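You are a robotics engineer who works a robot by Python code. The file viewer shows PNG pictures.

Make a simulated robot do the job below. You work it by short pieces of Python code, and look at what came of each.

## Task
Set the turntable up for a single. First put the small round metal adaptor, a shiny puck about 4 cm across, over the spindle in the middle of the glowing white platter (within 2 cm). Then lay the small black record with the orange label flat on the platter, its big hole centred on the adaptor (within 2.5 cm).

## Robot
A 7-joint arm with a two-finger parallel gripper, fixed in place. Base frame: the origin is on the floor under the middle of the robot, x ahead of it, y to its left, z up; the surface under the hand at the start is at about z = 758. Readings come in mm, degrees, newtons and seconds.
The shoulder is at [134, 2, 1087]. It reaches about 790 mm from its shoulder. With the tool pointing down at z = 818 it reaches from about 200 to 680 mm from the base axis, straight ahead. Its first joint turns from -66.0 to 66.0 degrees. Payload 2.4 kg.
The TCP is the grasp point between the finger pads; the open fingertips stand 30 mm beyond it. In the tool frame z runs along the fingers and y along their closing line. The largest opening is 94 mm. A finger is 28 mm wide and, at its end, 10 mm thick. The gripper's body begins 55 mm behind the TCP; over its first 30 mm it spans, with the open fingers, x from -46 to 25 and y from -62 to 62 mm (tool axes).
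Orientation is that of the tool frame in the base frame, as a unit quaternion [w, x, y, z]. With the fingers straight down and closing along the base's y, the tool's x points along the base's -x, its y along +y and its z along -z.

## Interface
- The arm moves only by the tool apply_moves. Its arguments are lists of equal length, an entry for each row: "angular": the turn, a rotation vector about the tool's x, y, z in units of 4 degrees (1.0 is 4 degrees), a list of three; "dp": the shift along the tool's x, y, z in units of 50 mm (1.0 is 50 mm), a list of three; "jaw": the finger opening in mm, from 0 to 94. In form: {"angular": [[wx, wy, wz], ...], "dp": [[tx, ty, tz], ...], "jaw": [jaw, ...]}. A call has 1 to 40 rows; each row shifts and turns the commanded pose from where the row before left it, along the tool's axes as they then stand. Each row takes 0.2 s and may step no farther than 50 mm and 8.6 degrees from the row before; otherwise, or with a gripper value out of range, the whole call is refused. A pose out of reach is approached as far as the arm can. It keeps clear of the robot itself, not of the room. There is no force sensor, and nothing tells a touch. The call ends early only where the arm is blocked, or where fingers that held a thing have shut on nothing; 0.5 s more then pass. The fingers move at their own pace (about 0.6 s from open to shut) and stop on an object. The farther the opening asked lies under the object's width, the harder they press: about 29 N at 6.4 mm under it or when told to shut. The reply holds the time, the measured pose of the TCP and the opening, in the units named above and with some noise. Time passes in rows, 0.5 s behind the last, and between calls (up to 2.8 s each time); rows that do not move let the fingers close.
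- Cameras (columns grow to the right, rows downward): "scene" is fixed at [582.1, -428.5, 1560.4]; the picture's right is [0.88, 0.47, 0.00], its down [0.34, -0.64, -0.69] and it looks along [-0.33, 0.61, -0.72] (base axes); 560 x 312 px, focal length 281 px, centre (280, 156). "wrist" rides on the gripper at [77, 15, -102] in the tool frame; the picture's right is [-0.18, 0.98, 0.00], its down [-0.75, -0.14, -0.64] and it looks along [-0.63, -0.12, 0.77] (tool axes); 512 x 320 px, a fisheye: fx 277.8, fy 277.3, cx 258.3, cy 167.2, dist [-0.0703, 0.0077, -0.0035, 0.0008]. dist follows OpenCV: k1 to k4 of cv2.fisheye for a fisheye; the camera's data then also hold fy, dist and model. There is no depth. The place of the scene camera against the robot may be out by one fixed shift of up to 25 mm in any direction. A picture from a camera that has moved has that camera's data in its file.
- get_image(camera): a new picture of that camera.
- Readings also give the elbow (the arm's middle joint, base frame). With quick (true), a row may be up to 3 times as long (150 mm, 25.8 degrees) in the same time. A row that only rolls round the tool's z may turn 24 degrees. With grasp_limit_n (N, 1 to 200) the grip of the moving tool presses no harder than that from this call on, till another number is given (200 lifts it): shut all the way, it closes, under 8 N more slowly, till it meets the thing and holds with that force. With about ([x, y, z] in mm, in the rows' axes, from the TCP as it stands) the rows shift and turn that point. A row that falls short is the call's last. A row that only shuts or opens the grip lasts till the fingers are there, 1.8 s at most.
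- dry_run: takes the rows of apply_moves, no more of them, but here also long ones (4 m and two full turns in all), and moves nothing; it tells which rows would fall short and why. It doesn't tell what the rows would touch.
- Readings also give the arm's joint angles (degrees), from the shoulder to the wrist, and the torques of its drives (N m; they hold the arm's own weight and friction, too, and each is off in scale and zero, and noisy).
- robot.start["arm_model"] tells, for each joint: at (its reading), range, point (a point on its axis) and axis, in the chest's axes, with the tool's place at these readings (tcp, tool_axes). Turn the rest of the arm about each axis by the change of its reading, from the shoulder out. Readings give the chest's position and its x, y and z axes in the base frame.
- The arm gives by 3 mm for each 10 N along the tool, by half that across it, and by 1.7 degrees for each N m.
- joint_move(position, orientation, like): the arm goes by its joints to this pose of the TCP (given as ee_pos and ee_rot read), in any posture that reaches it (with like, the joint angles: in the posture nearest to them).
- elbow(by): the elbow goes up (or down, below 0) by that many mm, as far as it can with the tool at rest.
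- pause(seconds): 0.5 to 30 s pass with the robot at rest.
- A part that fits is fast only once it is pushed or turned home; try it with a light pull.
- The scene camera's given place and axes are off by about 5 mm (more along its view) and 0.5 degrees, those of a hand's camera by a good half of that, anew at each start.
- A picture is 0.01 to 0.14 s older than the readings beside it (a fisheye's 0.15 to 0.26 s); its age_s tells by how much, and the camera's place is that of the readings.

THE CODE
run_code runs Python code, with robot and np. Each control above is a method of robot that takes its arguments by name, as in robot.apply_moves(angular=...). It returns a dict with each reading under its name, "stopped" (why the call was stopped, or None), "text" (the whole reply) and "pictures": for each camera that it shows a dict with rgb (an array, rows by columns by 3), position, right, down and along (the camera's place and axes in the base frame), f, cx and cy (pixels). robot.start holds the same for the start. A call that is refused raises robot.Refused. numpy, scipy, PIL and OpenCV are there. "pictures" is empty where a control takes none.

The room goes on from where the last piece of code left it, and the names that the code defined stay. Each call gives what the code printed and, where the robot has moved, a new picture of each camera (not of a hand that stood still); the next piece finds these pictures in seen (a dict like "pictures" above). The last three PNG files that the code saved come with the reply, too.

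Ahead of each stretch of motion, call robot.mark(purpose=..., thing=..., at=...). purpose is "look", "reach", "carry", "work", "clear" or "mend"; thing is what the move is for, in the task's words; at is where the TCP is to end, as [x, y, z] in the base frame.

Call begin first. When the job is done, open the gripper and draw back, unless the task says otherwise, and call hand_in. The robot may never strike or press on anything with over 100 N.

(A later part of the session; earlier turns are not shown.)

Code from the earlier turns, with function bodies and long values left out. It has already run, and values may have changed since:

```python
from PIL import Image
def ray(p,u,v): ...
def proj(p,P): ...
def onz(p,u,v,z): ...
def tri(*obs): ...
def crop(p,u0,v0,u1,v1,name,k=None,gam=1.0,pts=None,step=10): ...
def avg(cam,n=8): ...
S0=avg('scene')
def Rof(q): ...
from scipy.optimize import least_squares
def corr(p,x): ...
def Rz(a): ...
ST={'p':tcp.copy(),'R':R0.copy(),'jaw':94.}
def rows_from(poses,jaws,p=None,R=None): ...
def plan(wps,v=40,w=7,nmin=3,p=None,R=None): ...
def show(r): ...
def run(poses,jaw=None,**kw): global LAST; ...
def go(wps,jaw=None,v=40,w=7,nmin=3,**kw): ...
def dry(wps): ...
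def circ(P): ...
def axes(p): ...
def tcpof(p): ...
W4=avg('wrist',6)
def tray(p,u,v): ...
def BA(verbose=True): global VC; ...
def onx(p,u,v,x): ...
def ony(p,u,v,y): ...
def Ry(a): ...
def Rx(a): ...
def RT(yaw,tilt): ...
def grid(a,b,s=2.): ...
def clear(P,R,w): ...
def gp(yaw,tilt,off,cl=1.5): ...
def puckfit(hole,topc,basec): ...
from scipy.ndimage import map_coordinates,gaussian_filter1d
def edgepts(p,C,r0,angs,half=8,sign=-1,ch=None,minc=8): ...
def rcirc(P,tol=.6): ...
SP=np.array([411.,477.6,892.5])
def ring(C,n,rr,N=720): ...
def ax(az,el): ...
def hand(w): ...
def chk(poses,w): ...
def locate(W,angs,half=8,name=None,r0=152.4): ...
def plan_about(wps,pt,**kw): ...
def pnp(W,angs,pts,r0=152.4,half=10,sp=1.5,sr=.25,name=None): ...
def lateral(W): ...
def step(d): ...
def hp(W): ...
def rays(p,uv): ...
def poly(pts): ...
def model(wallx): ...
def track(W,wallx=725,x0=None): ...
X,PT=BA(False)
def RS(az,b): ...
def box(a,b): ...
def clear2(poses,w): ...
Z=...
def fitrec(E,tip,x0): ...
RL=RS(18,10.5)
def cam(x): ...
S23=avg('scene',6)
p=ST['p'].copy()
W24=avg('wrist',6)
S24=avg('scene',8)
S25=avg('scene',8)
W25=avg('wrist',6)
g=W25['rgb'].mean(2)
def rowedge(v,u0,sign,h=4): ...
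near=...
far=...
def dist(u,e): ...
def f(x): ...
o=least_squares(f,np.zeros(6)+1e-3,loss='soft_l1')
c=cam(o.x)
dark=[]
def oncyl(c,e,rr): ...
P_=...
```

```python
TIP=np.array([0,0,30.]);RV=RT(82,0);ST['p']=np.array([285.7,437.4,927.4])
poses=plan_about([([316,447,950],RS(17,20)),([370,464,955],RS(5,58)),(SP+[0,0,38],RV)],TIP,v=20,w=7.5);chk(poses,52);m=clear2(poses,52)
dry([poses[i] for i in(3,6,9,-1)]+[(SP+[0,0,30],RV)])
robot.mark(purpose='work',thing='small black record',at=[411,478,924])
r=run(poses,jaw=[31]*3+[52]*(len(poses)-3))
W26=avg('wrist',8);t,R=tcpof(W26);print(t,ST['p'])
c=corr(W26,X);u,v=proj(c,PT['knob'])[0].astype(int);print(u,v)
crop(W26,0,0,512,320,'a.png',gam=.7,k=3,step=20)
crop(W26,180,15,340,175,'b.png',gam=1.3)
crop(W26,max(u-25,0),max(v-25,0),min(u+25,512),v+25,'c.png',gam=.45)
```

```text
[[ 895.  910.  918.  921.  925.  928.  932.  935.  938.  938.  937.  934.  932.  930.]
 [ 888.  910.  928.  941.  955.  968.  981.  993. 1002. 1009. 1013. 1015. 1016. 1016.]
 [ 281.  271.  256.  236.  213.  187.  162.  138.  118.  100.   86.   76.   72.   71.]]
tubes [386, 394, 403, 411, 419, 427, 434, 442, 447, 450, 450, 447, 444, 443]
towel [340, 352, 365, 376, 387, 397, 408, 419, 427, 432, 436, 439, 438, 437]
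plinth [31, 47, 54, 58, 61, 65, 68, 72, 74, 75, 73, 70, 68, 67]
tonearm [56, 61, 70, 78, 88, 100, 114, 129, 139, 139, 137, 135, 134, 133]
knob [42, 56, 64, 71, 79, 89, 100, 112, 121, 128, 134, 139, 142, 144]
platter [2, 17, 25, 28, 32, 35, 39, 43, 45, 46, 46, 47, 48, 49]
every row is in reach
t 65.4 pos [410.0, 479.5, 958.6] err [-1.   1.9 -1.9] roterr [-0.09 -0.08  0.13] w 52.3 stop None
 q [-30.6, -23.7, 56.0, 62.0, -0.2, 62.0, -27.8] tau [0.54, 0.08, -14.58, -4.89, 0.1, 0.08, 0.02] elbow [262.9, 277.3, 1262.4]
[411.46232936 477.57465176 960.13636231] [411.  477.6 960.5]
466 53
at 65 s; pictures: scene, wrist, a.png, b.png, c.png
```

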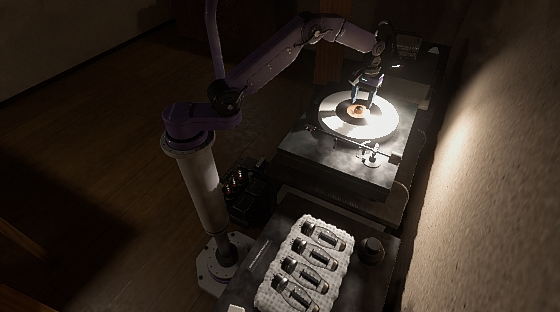

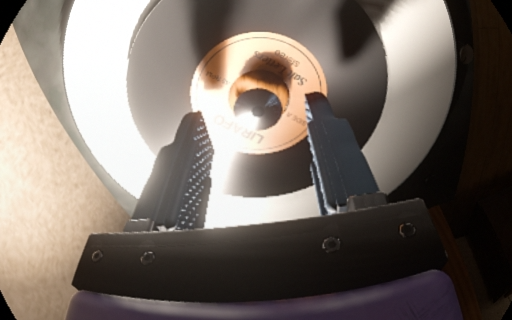

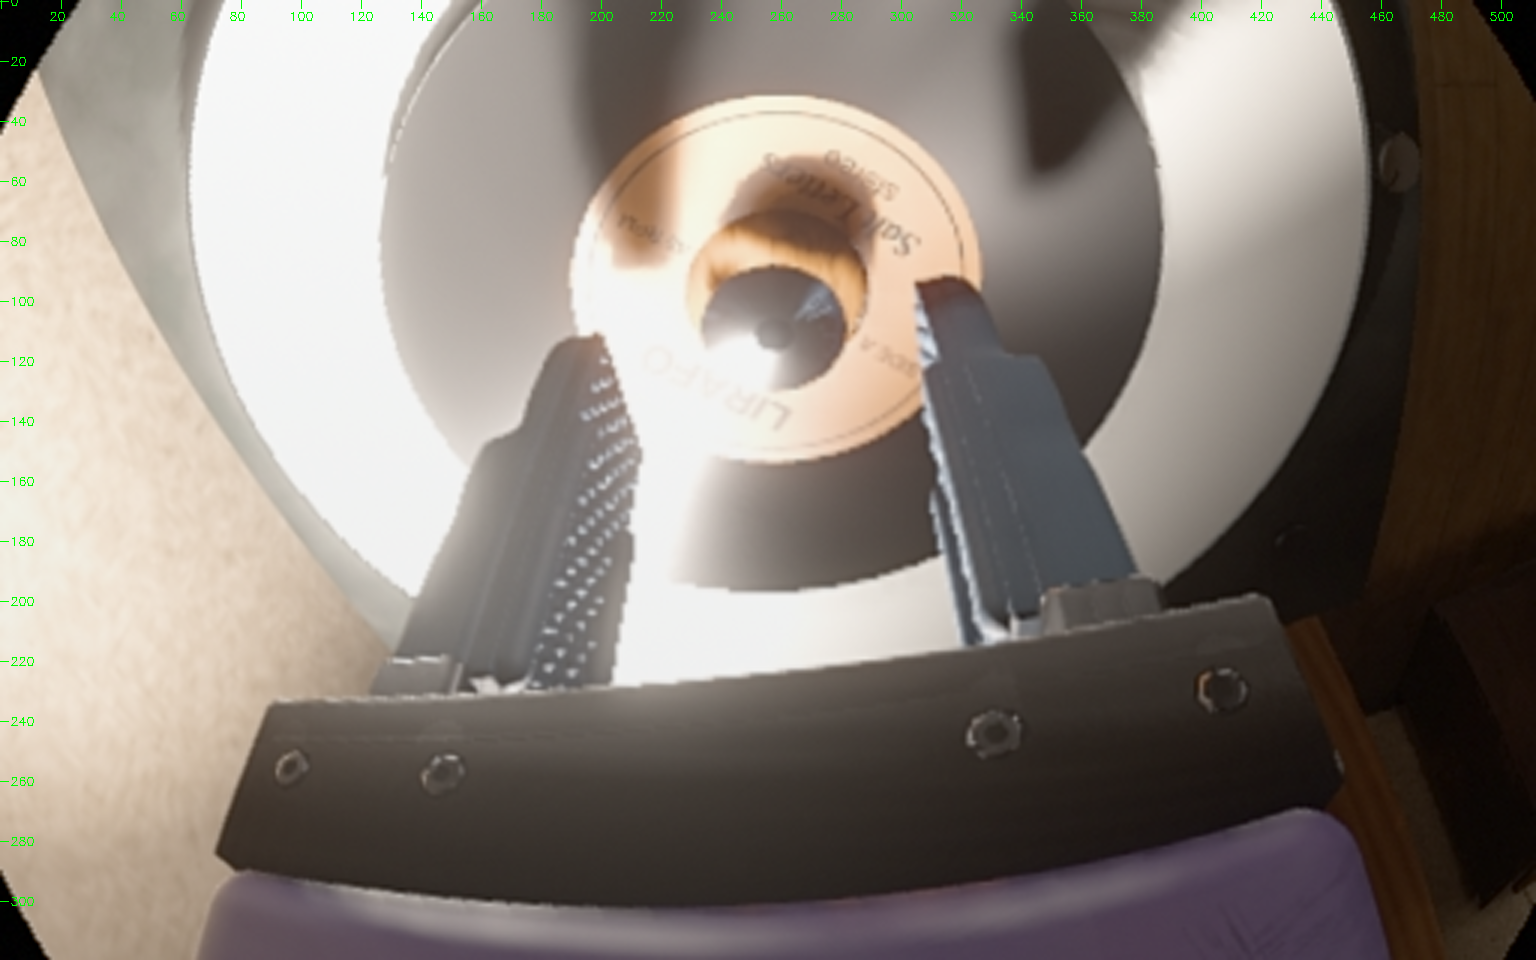

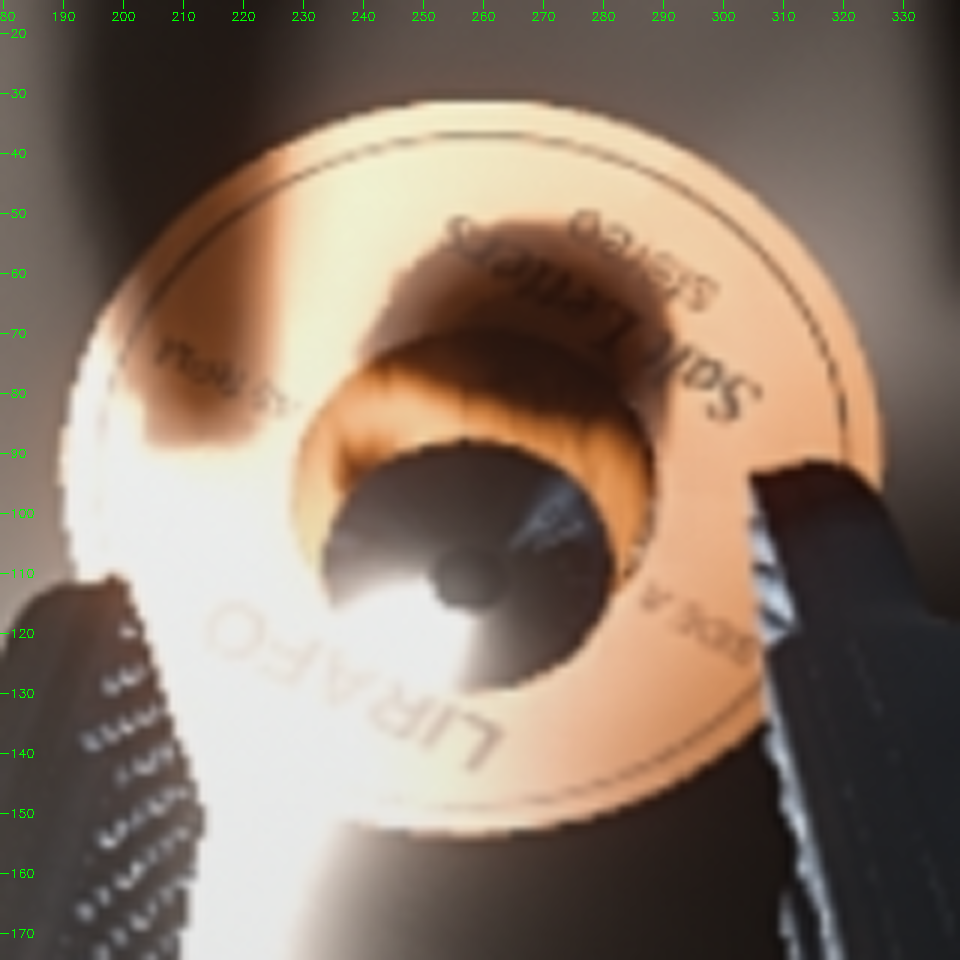

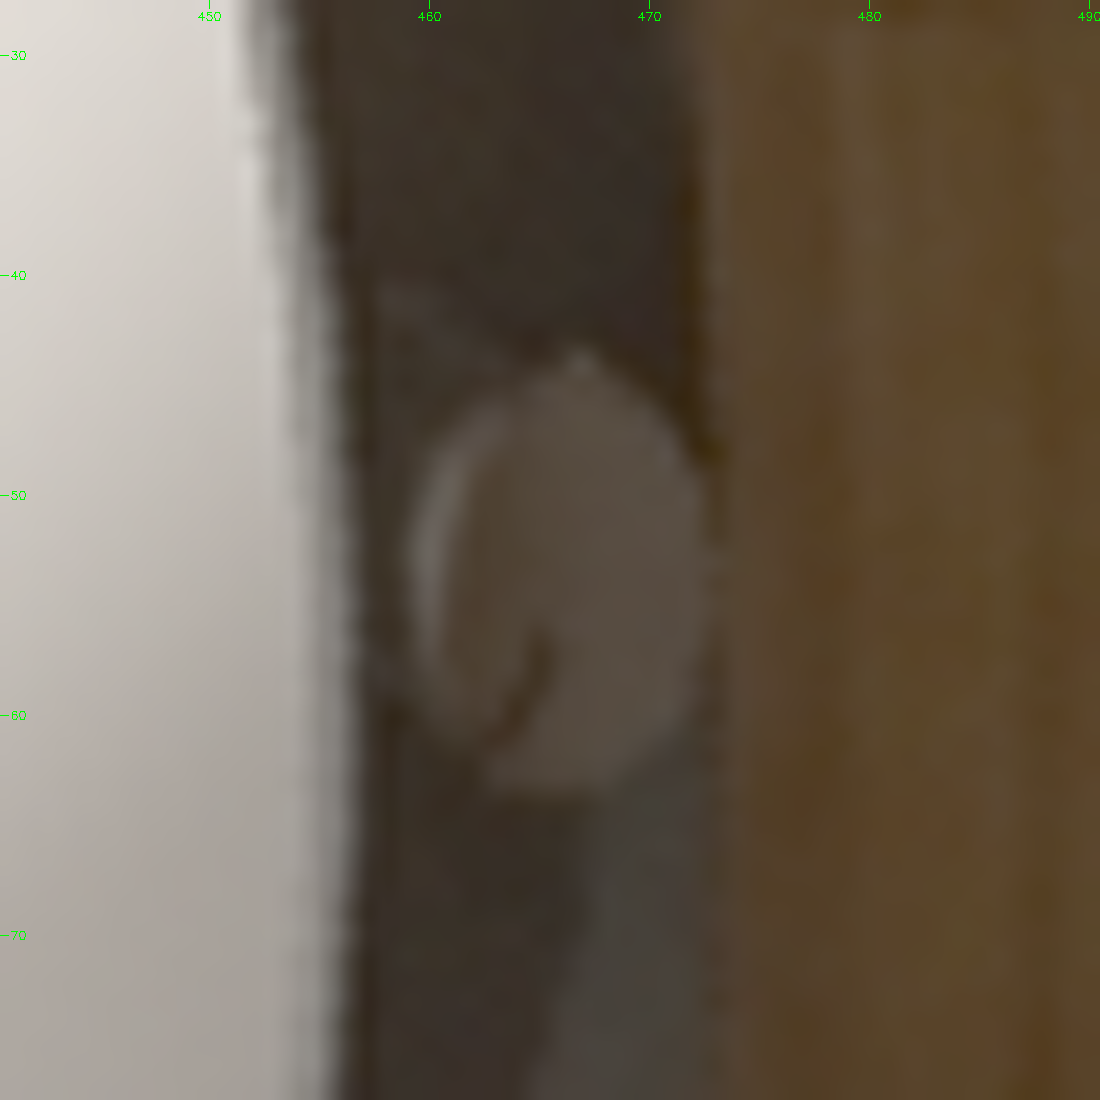

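```python
for cc,a,b in[(corr(W26,X),(466.3,54),(462.7,61.3)),(VC['W4'],(435.7,53),(436,59.5))]:
    d=onz(cc,*b,874)-onz(cc,*a,874);print('pointer az',np.degrees(np.arctan2(d[1],d[0])).round())
c26,t26,R26=pnp(W26,list(range(-35,50,5))+list(range(125,205,5)),[(SP+Z*23.4,(257.5,110.8),(.5,.5))],half=7)
Er=edgepts(c26,SP+Z*4,87.6,list(range(-25,25,3))+list(range(66,112,3))+list(range(142,200,3)),half=5,sign=1,minc=5)
El=edgepts(c26,SP+Z*4,44,list(range(-100,-10,4))+list(range(70,125,4))+list(range(190,260,4)),half=1.8,minc=4)
for z in(2,3.5,5):print(z,'rim',rcirc([onz(c26,*a,SP[2]+z)-SP for a in Er]),'label',rcirc([onz(c26,*a,SP[2]+z)-SP for a in El]),'hole',circ([onz(c26,*a,SP[2]+z)-SP for a in[(228,99),(289,96),(234,81),(286,108),(260,69.3),(231,110),(283,79.5)]]))
print('top',circ([onz(c26,*a,SP[2]+21.8)-SP for a in[(233.3,110),(282,108),(257,87.7),(263,129.3),(240,94),(275,93.3),(276,122.5)]]))
def f(x):
    nn=np.array([x[3]/100,x[4]/100,1]);nn/=np.linalg.norm(nn);u=proj(c26,ring(SP+x[:3],nn,x[5],3000));u2=proj(c26,ring(SP+x[:3],nn,x[6],3000))
    return [dist(u,e)/.4 for e in Er]+[dist(u2,e)/.4 for e in El]+[(x[5]-87.5)/.2]
o=least_squares(f,[.01,.01,4,.01,.01,87.5,44],loss='soft_l1');print(o.x.round(2),np.sqrt(np.diag(np.linalg.inv(o.jac.T@o.jac))).round(2))
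crop(W26,220,60,298,135,'a.png',gam=.8,step=5)
```

```text
pointer az 53.0
pointer az 62.0
shift [-0.4  -0.15  1.21  0.11 -0.13 -0.12] [0.61 0.61 0.44 0.18 0.2  0.24] tcp [411.3 477.2 961.2]
[ 0.2  0.3 -0.2 -0.2 -0.2 -0.  -0.1  0.1  0.2  0.3 -0.3  0.1  0.3  0.4 -3.3 -0.3  0.   0.1  0.1  0.   0.4  0.5  0.4  0.3  0.7  0.8  0.4 -0.7 -1.3 -1.  -0.9]
2 rim (array([2.23, 0.23]), np.float64(90.57), np.float64(0.3), 35) label (array([0.2 , 1.52]), np.float64(44.79), np.float64(0.27), 54) hole (array([0.25, 1.63]), np.float64(19.88), np.float64(0.29))
3.5 rim (array([ 2.  , -0.35]), np.float64(89.77), np.float64(0.32), 36) label (array([-0.04,  0.85]), np.float64(44.38), np.float64(0.27), 54) hole (array([0.02, 0.95]), np.float64(19.7), np.float64(0.29))
5 rim (array([ 1.74, -1.01]), np.float64(88.93), np.float64(0.32), 35) label (array([-0.27,  0.18]), np.float64(43.96), np.float64(0.26), 54) hole (array([-0.22,  0.28]), np.float64(19.51), np.float64(0.28))
top (array([-0.1 , -0.18]), np.float64(14.12), np.float64(0.12))
[-0.77 -0.55  7.04 -4.56  1.15 87.5  43.48] [0.09 0.18 0.38 0.2  0.22 0.2  0.12]
at 65 s; pictures: a.png
```

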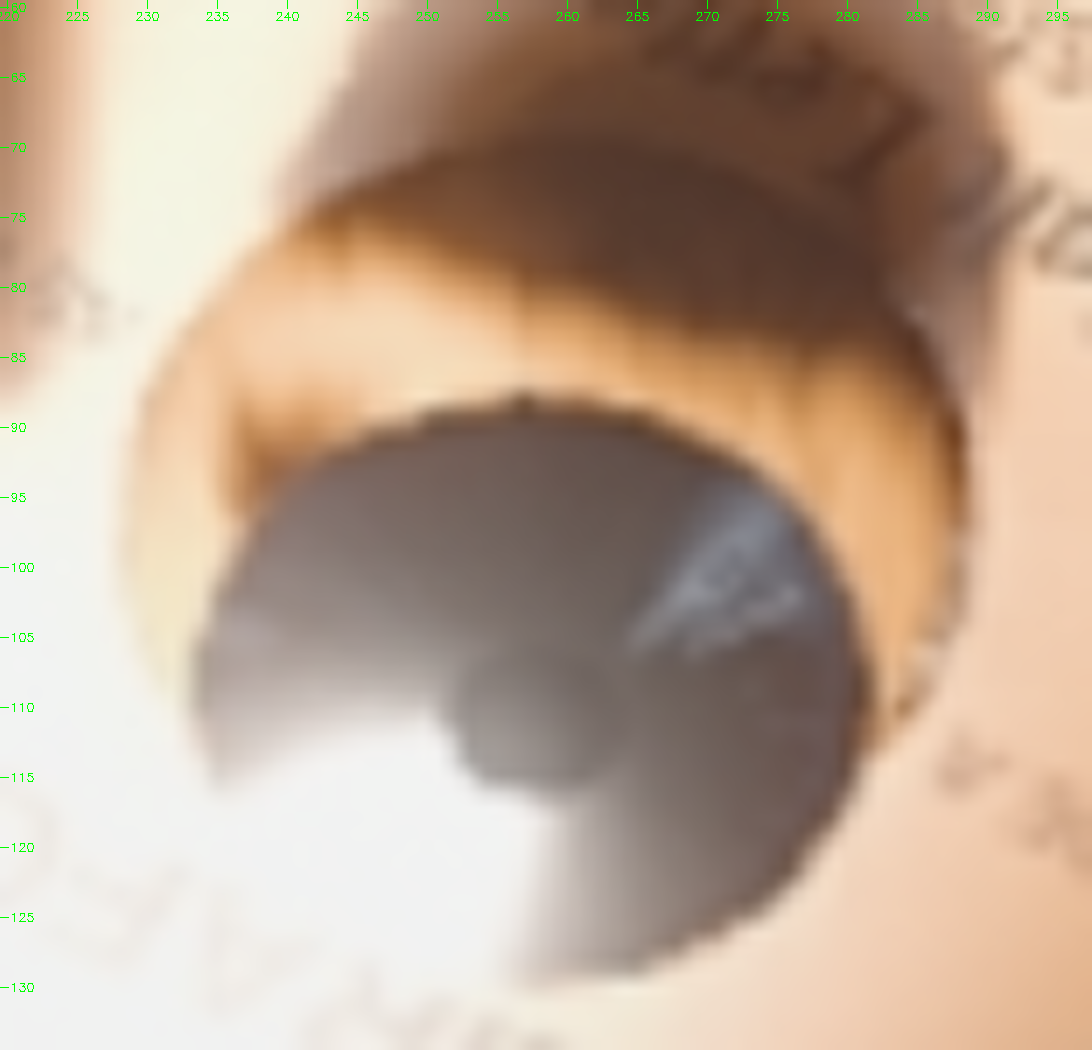

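```python
ST['p']=np.array([411.3,477.2,961.2]);p=ST['p'].copy()
poses=[(p+d,RV) for d in np.array([[0,0,-7],[0,0,-18],[0,0,-26],[0,0,-30],[.4,0,-32],[.8,0,-34]])]
r=run(poses)
def measure(W):
    c,t,R=pnp(W,list(range(-30,25,4))+list(range(145,200,4)),[],half=7)
    Er=edgepts(c,SP+Z*4,87.6,list(range(-45,15,3))+list(range(150,205,3)),half=5,sign=1,minc=5)
    El=edgepts(c,SP+Z*4,44,list(range(-100,-30,4))+list(range(65,105,4))+list(range(200,260,4)),half=2,minc=4)
    def f(x):
        nn=np.array([x[3]/100,x[4]/100,1]);nn/=np.linalg.norm(nn);u=proj(c,ring(SP+x[:3],nn,87.8,3000));u2=proj(c,ring(SP+x[:3],nn,43.65,3000))
        return [dist(u,e)/.4 for e in Er]+[dist(u2,e)/.4 for e in El]
    o=least_squares(f,[.01,.01,4,.01,.01],loss='cauchy');print('record dx,dy,top,slope%',o.x.round(2),len(Er),len(El))
W27=avg('wrist',6);measure(W27)
crop(W27,0,0,512,320,'a.png',gam=.9,k=3,step=20)
```

```text
t 66.8 pos [409.7, 477.8, 930.6] err [-2.4  0.6  3.4] roterr [-0.18 -0.31  0.13] w 52.3 stop None
 q [-30.4, -24.0, 58.9, 63.0, -0.4, 58.1, -27.5] tau [-0.36, 0.39, -7.08, -2.98, -0.01, -0.41, 0.08] elbow [268.7, 281.3, 1245.1]
shift [-0.88 -1.03  1.39  0.07  0.   -0.02] [1.08 1.3  0.4  0.22 0.21 0.24] tcp [411.4 476.2 931.6]
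[ 0.3 -0.1  0.1  0.2 -0.1  0.   0.2 -0.2 -0.2  0.1 -0.4 -0.1 -0.1  0.1 -0.1  0.1 -0.1  0.1  0.   0.4  0.4  0.6  0.3  0.5 -0.6 -0.9 -0.8 -0.6]
record dx,dy,top,slope% [-0.55 -0.94  6.93 -0.43  0.56] 37 41
at 67 s; pictures: scene, wrist, a.png
```

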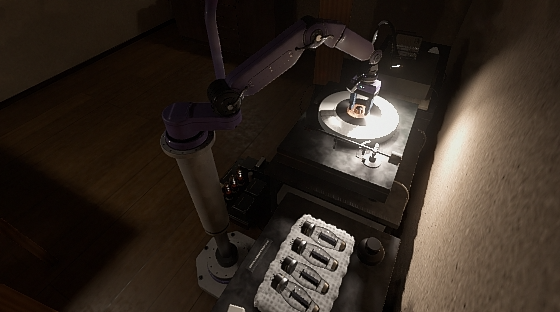

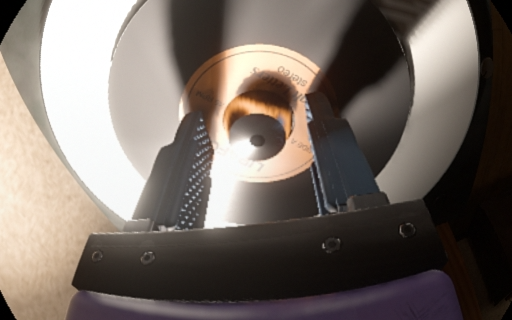

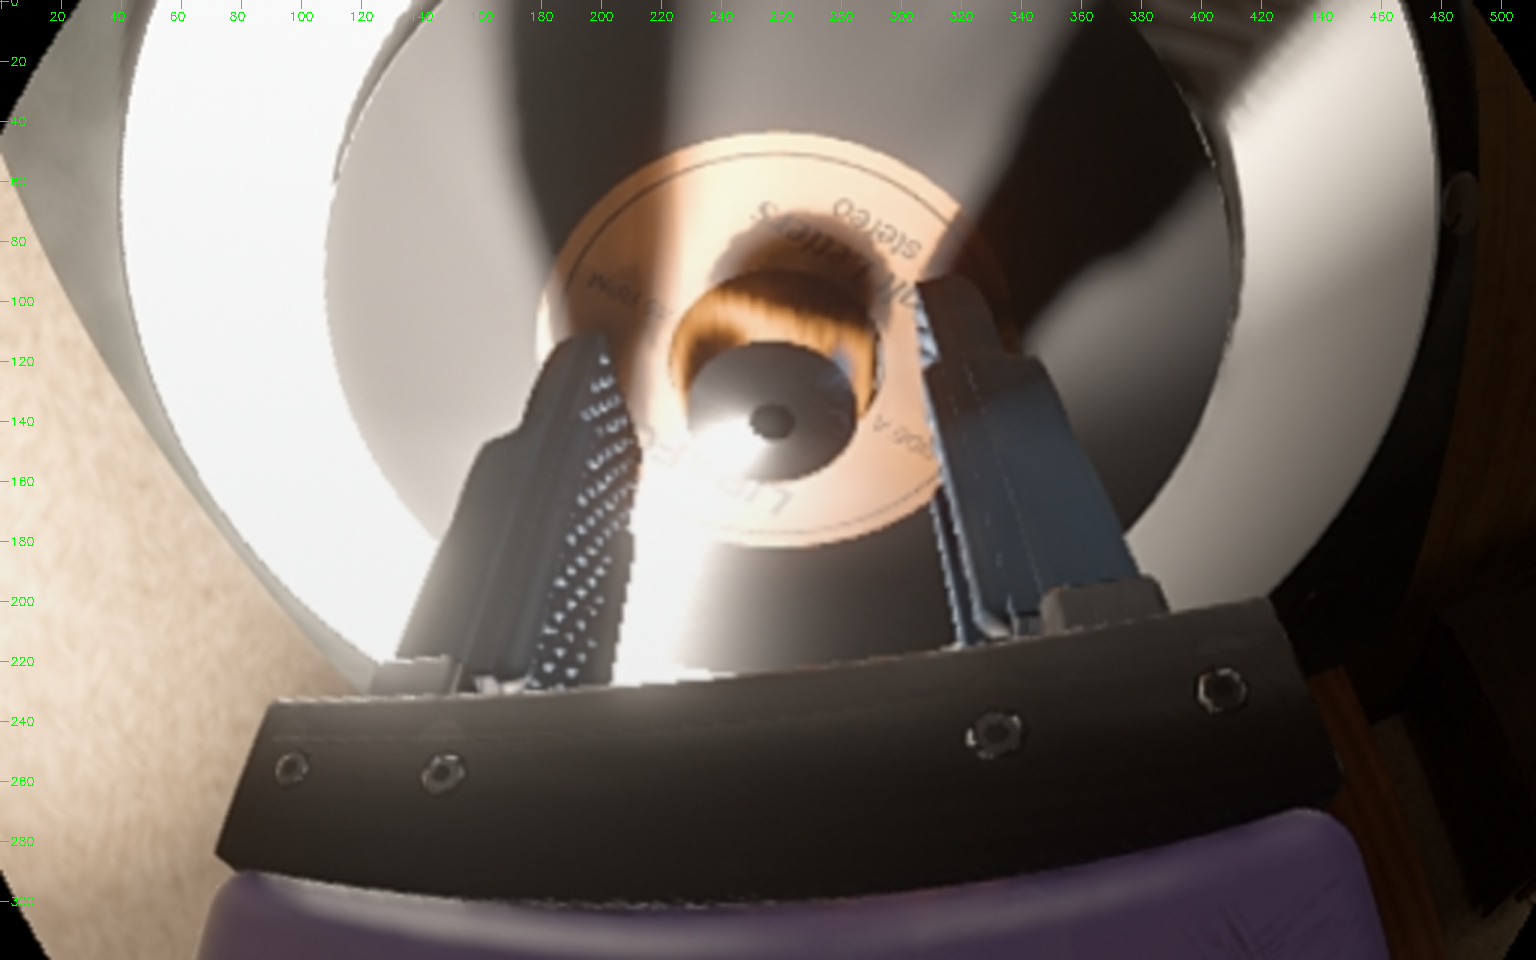

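```python
W27=avg('wrist',12)
c,t,R=pnp(W27,list(range(-30,25,4))+list(range(145,200,4)),[(SP+Z*23.4,(256.9,140.1),(.5,.5))],half=7)
Et=edgepts(c,SP+Z*21.8,14.05,list(range(60,360,8)),half=2,sign=1,ch=[1,0,0],minc=4)
El=edgepts(c,SP+Z*7,43.6,list(range(-100,-30,4))+list(range(65,112,4))+list(range(200,260,4)),half=2,minc=4)
Ek=edgepts(c,SP+Z*7,87.6,list(range(-45,15,3))+list(range(75,105,3))+list(range(150,205,3)),half=4,sign=1,minc=5)
for z in(21,22,23):print(z,'top',rcirc([onz(c,*a,SP[2]+z)-SP for a in Et],.3))
for z in(6,7,8):print(z,'label',rcirc([onz(c,*a,SP[2]+z)-SP for a in El],.4),'rim',rcirc([onz(c,*a,SP[2]+z)-SP for a in Ek],.6))
crop(W27,212,80,302,168,'a.png',gam=.8,step=5)
crop(W27,212,80,302,168,'b.png',gam=.8,step=5,pts=proj(c,ring(SP+Z*7,Z,19.1,60)))
```

```text
shift [-1.16 -0.29  1.44  0.12 -0.05 -0.08] [0.5  0.52 0.37 0.19 0.18 0.21] tcp [411.2 476.9 931.5]
[ 0.1  0.2  0.1 -0.2  0.   0.1 -0.1 -0.   0.2 -0.2 -0.1  0.2 -0.3 -0.1 -0.1  0.1 -0.   0.2  0.   0.2  0.1  0.5  0.4  0.6  0.3  0.5 -0.7 -1.  -0.9 -0.7]
21 top (array([0.15, 0.21]), np.float64(14.15), np.float64(0.08), 32)
22 top (array([-0.08, -0.4 ]), np.float64(14.01), np.float64(0.08), 32)
23 top (array([-0.31, -1.04]), np.float64(13.89), np.float64(0.08), 32)
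6 label (array([-0.51,  0.11]), np.float64(43.92), np.float64(0.14), 43) rim (array([-0.34, -0.61]), np.float64(88.36), np.float64(0.21), 32)
7 label (array([-0.71, -0.45]), np.float64(43.58), np.float64(0.14), 43) rim (array([-0.53, -1.16]), np.float64(87.68), np.float64(0.2), 32)
8 label (array([-0.91, -1.01]), np.float64(43.24), np.float64(0.13), 43) rim (array([-0.73, -1.71]), np.float64(86.99), np.float64(0.2), 32)
at 67 s; pictures: a.png, b.png
```

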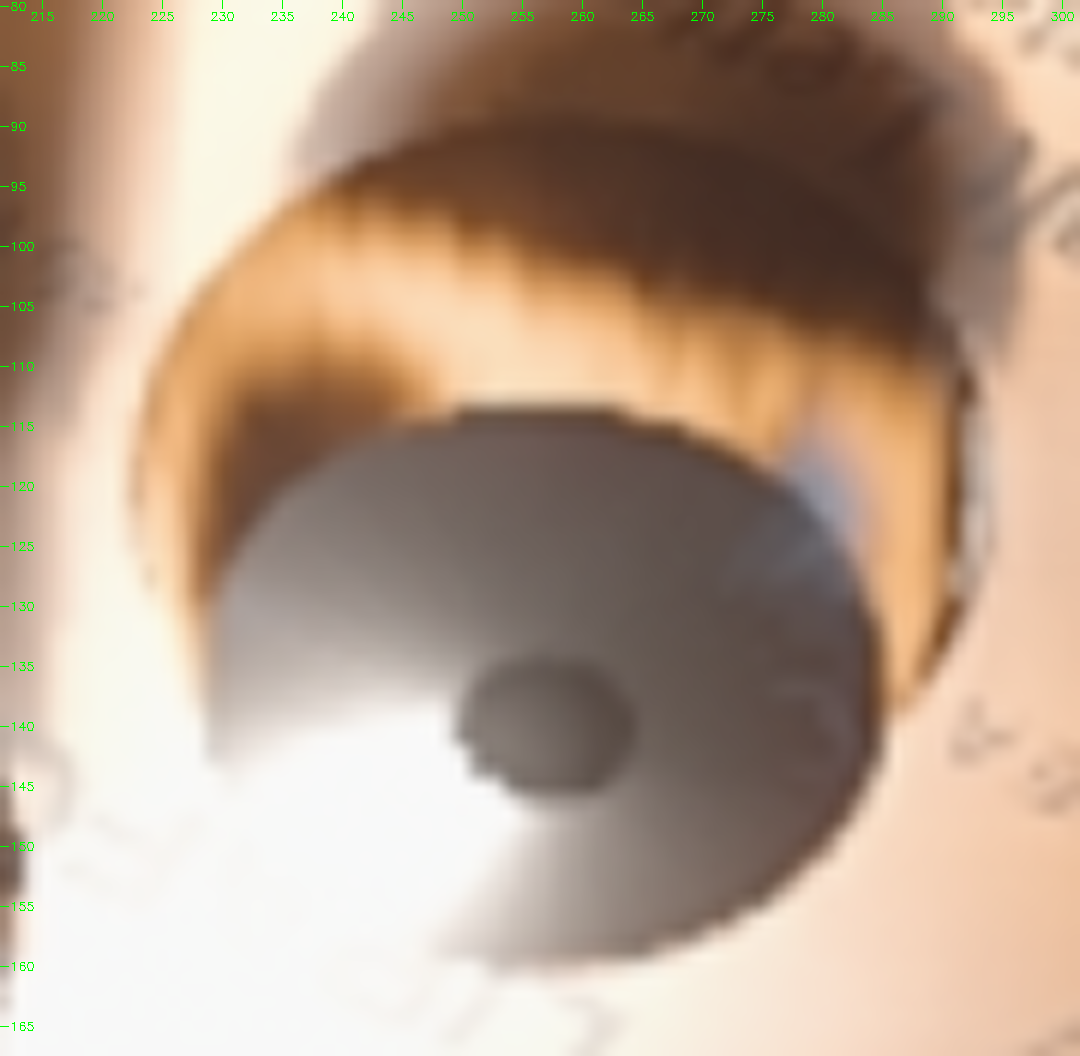

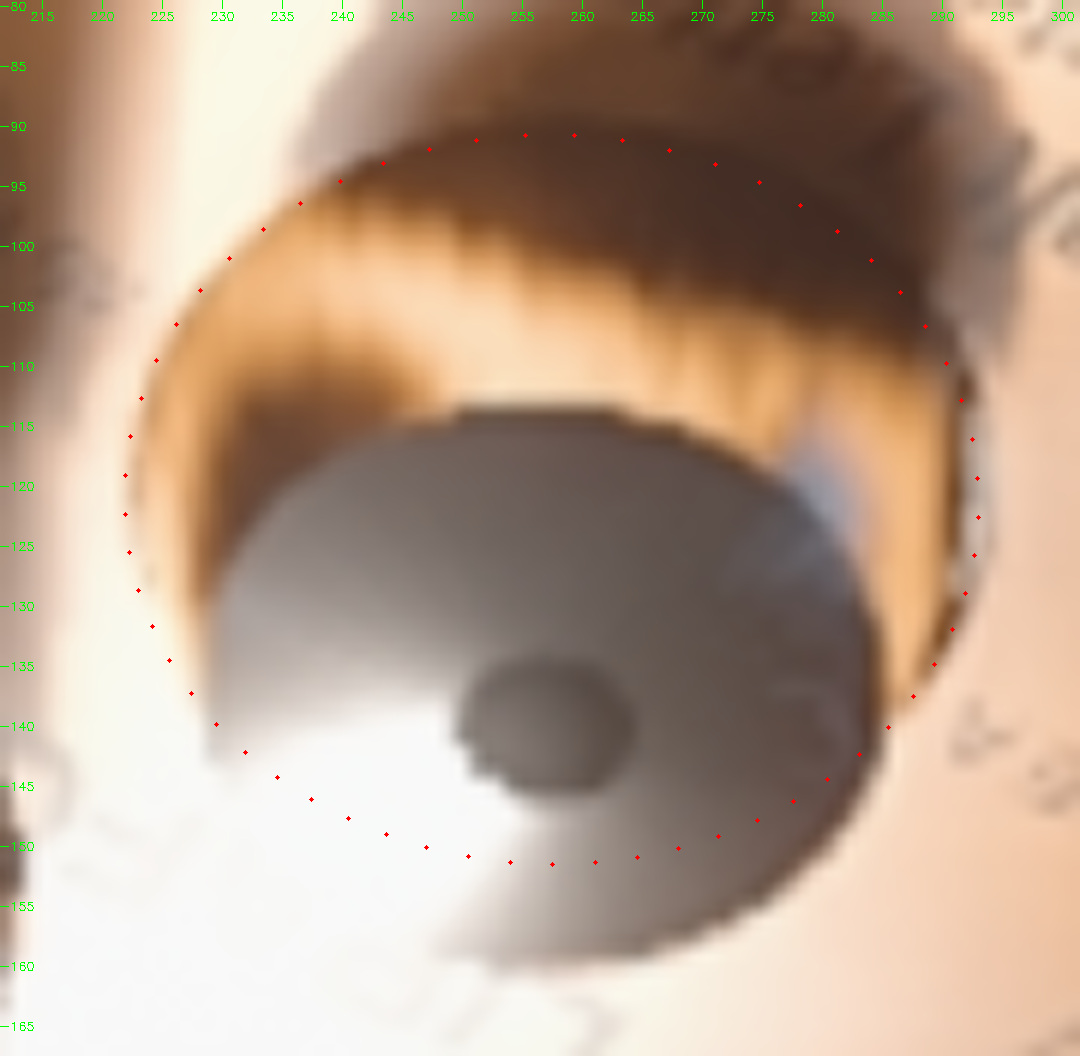

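```python
def measure(W):
    import io,contextlib
    with contextlib.redirect_stdout(io.StringIO()): c,t,R=pnp(W,list(range(-30,25,4))+list(range(145,200,4)),[],half=7)
    Et=edgepts(c,SP+Z*21.8,14.05,list(range(60,360,8)),half=2.5,sign=1,ch=[1,0,0],minc=4)
    El=edgepts(c,SP+Z*5,43.9,list(range(-100,-30,4))+list(range(65,112,4))+list(range(200,260,4)),half=2.5,minc=4)
    Ek=edgepts(c,SP+Z*5,87.6,list(range(-45,15,3))+list(range(75,105,3))+list(range(150,205,3)),half=5,sign=1,minc=5)
    a=rcirc([onz(c,*e,SP[2]+21.7)-SP for e in Et],.3)
    zs=[1,8];z=np.interp(-87.68,[-rcirc([onz(c,*e,SP[2]+z)-SP for e in Ek],.7)[1] for z in(-2,10)],(-2,10))
    l=rcirc([onz(c,*e,SP[2]+z)-SP for e in El],.4);print('tcp',t.round(1),'record top',round(z,1),'label r',l[1],'adaptor r',a[1],'offset',(l[0]-a[0]).round(2))
measure(W27)
p=ST['p'].copy()
r=run([(p+[.3,.1,2.6],RV),(p+[1.0,.3,2.8],RV),(p+[1.4,.5,2.8],RV),(p+[1.4,.5,2.8],RV)])
W28=avg('wrist',6);measure(W28)
crop(W28,212,80,302,168,'a.png',gam=.8,step=5)
```

```text
tcp [411.4 476.2 931.6] record top 7.3 label r 43.5 adaptor r 14.09 offset [-0.82 -0.36]
t 67.7 pos [411.7, 478.9, 928.0] err [-1.8  1.2 -2. ] roterr [-0.25 -0.06  0.13] w 52.3 stop None
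 q [-30.5, -23.7, 59.4, 62.4, -0.2, 58.3, -27.8] tau [0.51, -0.11, -14.67, -5.1, 0.09, -0.01, 0.02] elbow [271.6, 283.7, 1248.2]
tcp [412.2 476.1 929. ] record top 2.3 label r 43.78 adaptor r 14.15 offset [-0.07  0.2 ]
at 68 s; pictures: scene, wrist, a.png
```

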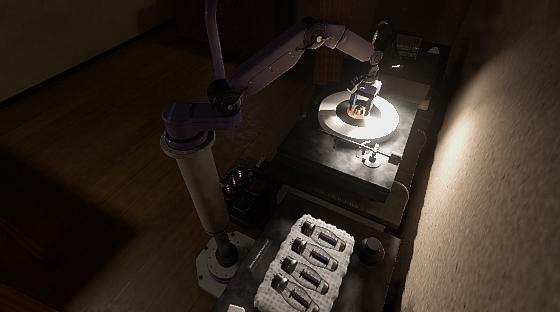

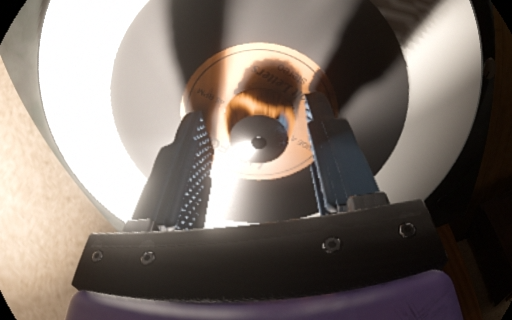

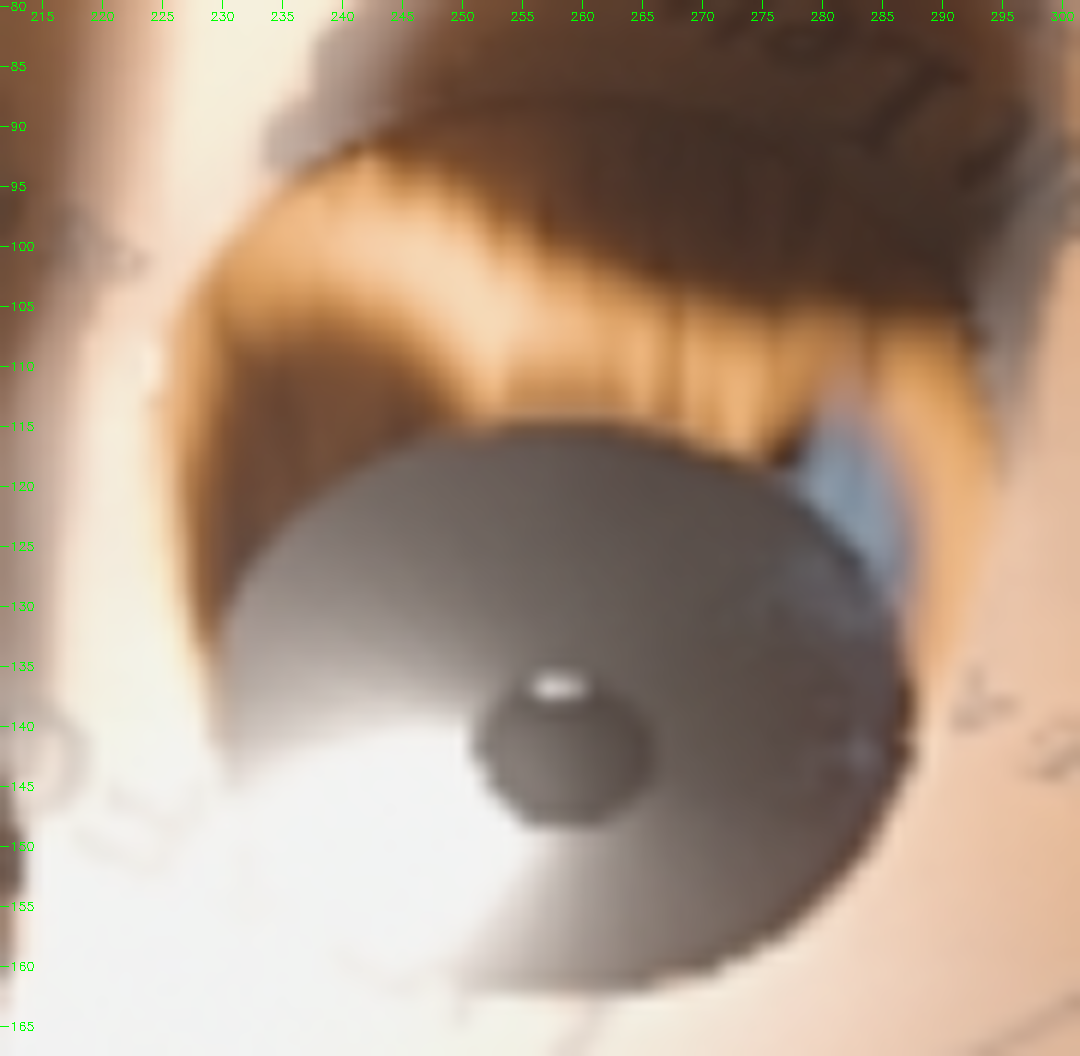

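```python
ST['p']=np.array([412,477.5,929.])
robot.mark(purpose='clear',thing='small black record',at=[350,400,1070])
poses=plan([([409,474,985],RV),([350,400,1070],RV)],v=35)
r=run(poses,jaw=[52]*2+[94]*(len(poses)-2))
W29=avg('wrist',8);S29=avg('scene',8)
c,t,R=pnp(W29,list(range(-80,10,6))+list(range(95,190,6)),[],half=7)
Ek=edgepts(c,SP+Z*2,87.6,range(0,360,4),half=4,sign=1,minc=5);print('record rim at 2 mm',rcirc([onz(c,*e,SP[2]+2)-SP for e in Ek],1))
crop(W29,0,0,512,320,'a.png',gam=.6,k=3,step=40)
d=dict(S29);d['rgb']=np.hstack([S0['rgb'][:,220:440],S29['rgb'][:,220:440]]);crop(d,0,0,440,312,'b.png',gam=.55,k=3,step=100)
def ortho(c,W,C,h=25):
    a=np.linspace(-h,h,400);xx,yy=np.meshgrid(a,-a);u=proj(c,np.c_[xx.ravel(),yy.ravel(),0*xx.ravel()]+C);g=map_coordinates(W['rgb'].mean(2),[u[:,1],u[:,0]],order=3).reshape(400,400);return np.clip(g/g[170:230,170:230].mean()*170,0,255)
Image.fromarray(np.hstack([ortho(VC['W4'],W4,PT['knob']),ortho(c,W29,PT['knob'])]).astype(np.uint8)).save('c.png')
```

```text
t 69.8 pos [350.2, 400.5, 1071.6] err [0.2 0.5 1.6] roterr [-0.23  0.26  0.13] w 93.8 stop None
 q [-25.2, -31.0, 28.3, 87.6, 0.1, 64.4, -25.8] tau [-0.42, 0.43, -10.43, -5.7, 0.03, 0.09, 0.08] elbow [212.9, 189.8, 1363.8]
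shift [-1.15 -1.29  3.03  0.08  0.01 -0.03] [1.36 1.3  1.06 0.22 0.2  0.24] tcp [ 350.2  399.5 1075.2]
[-0.1 -0.2 -0.1  0.1  0.1 -0.1  0.3  0.1 -0.1 -0.2 -0.1 -0.5 -0.5 -0.3 -0.1 -0.2  0.   0.1  0.3  0.4  0.8  1.1  1.1 -2.3 -1.9 -1.1 -1.5  0.1]
record rim at 2 mm (array([-0.77, -0.93]), np.float64(88.13), np.float64(0.3), 51)
at 70 s; pictures: scene, wrist, a.png, b.png, c.png
```

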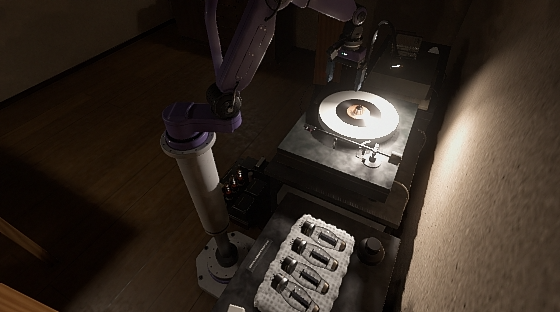

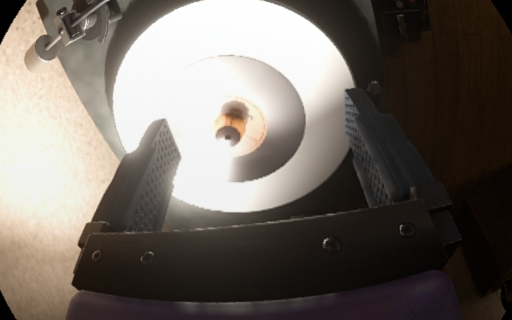

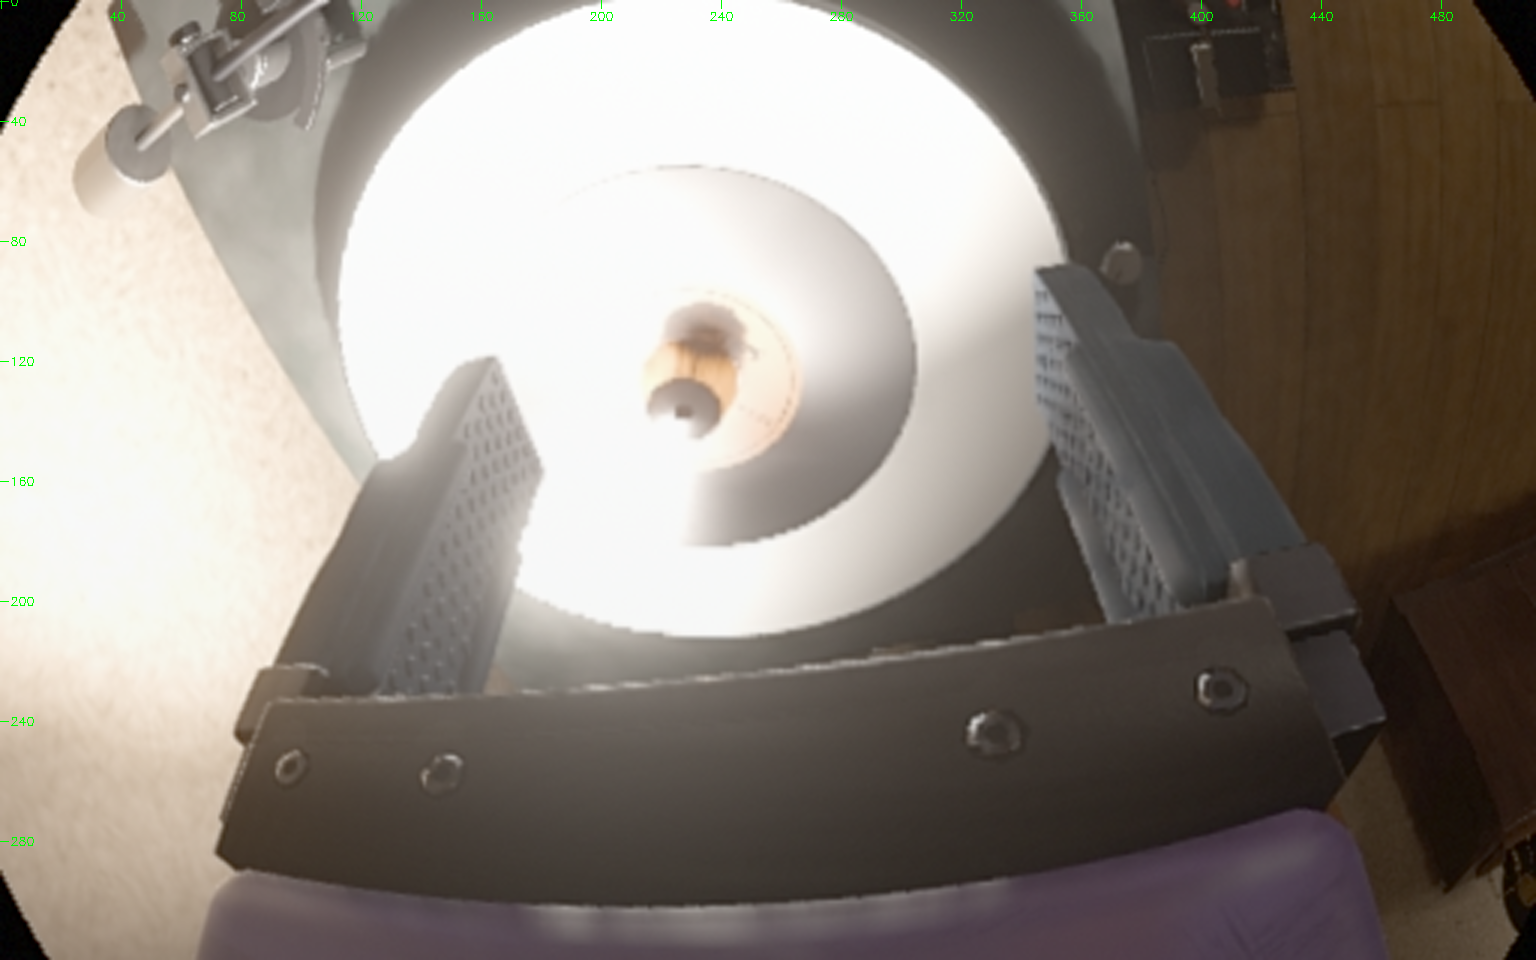

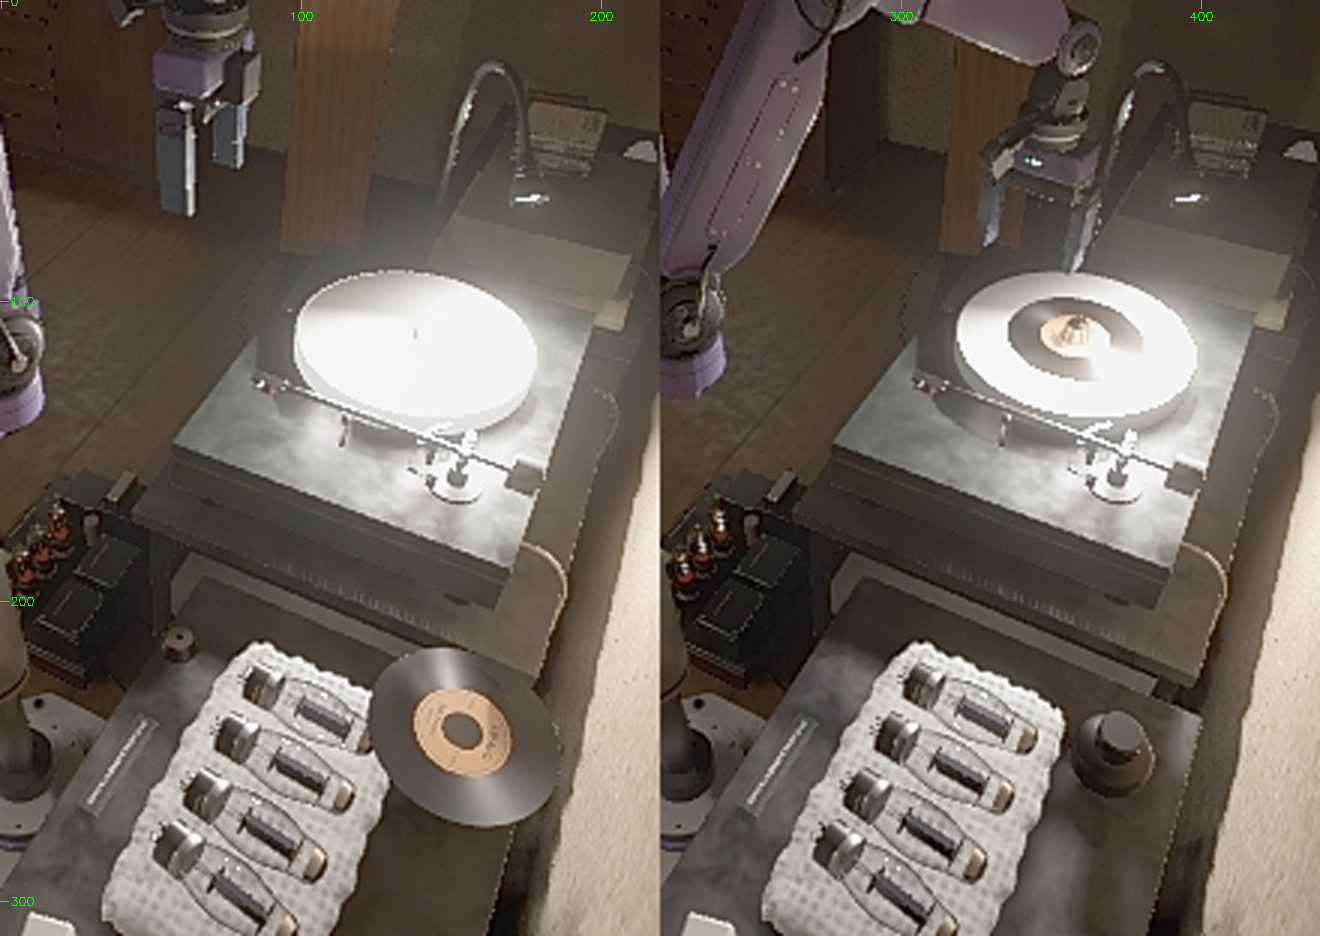

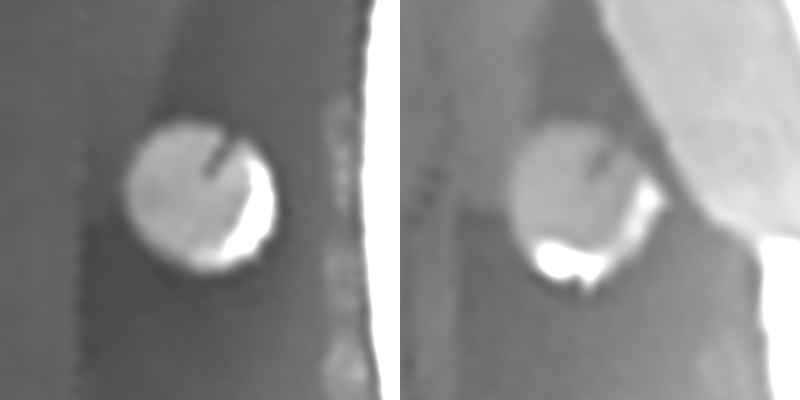

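Request:
hand_in()

```text
Handed in.
```

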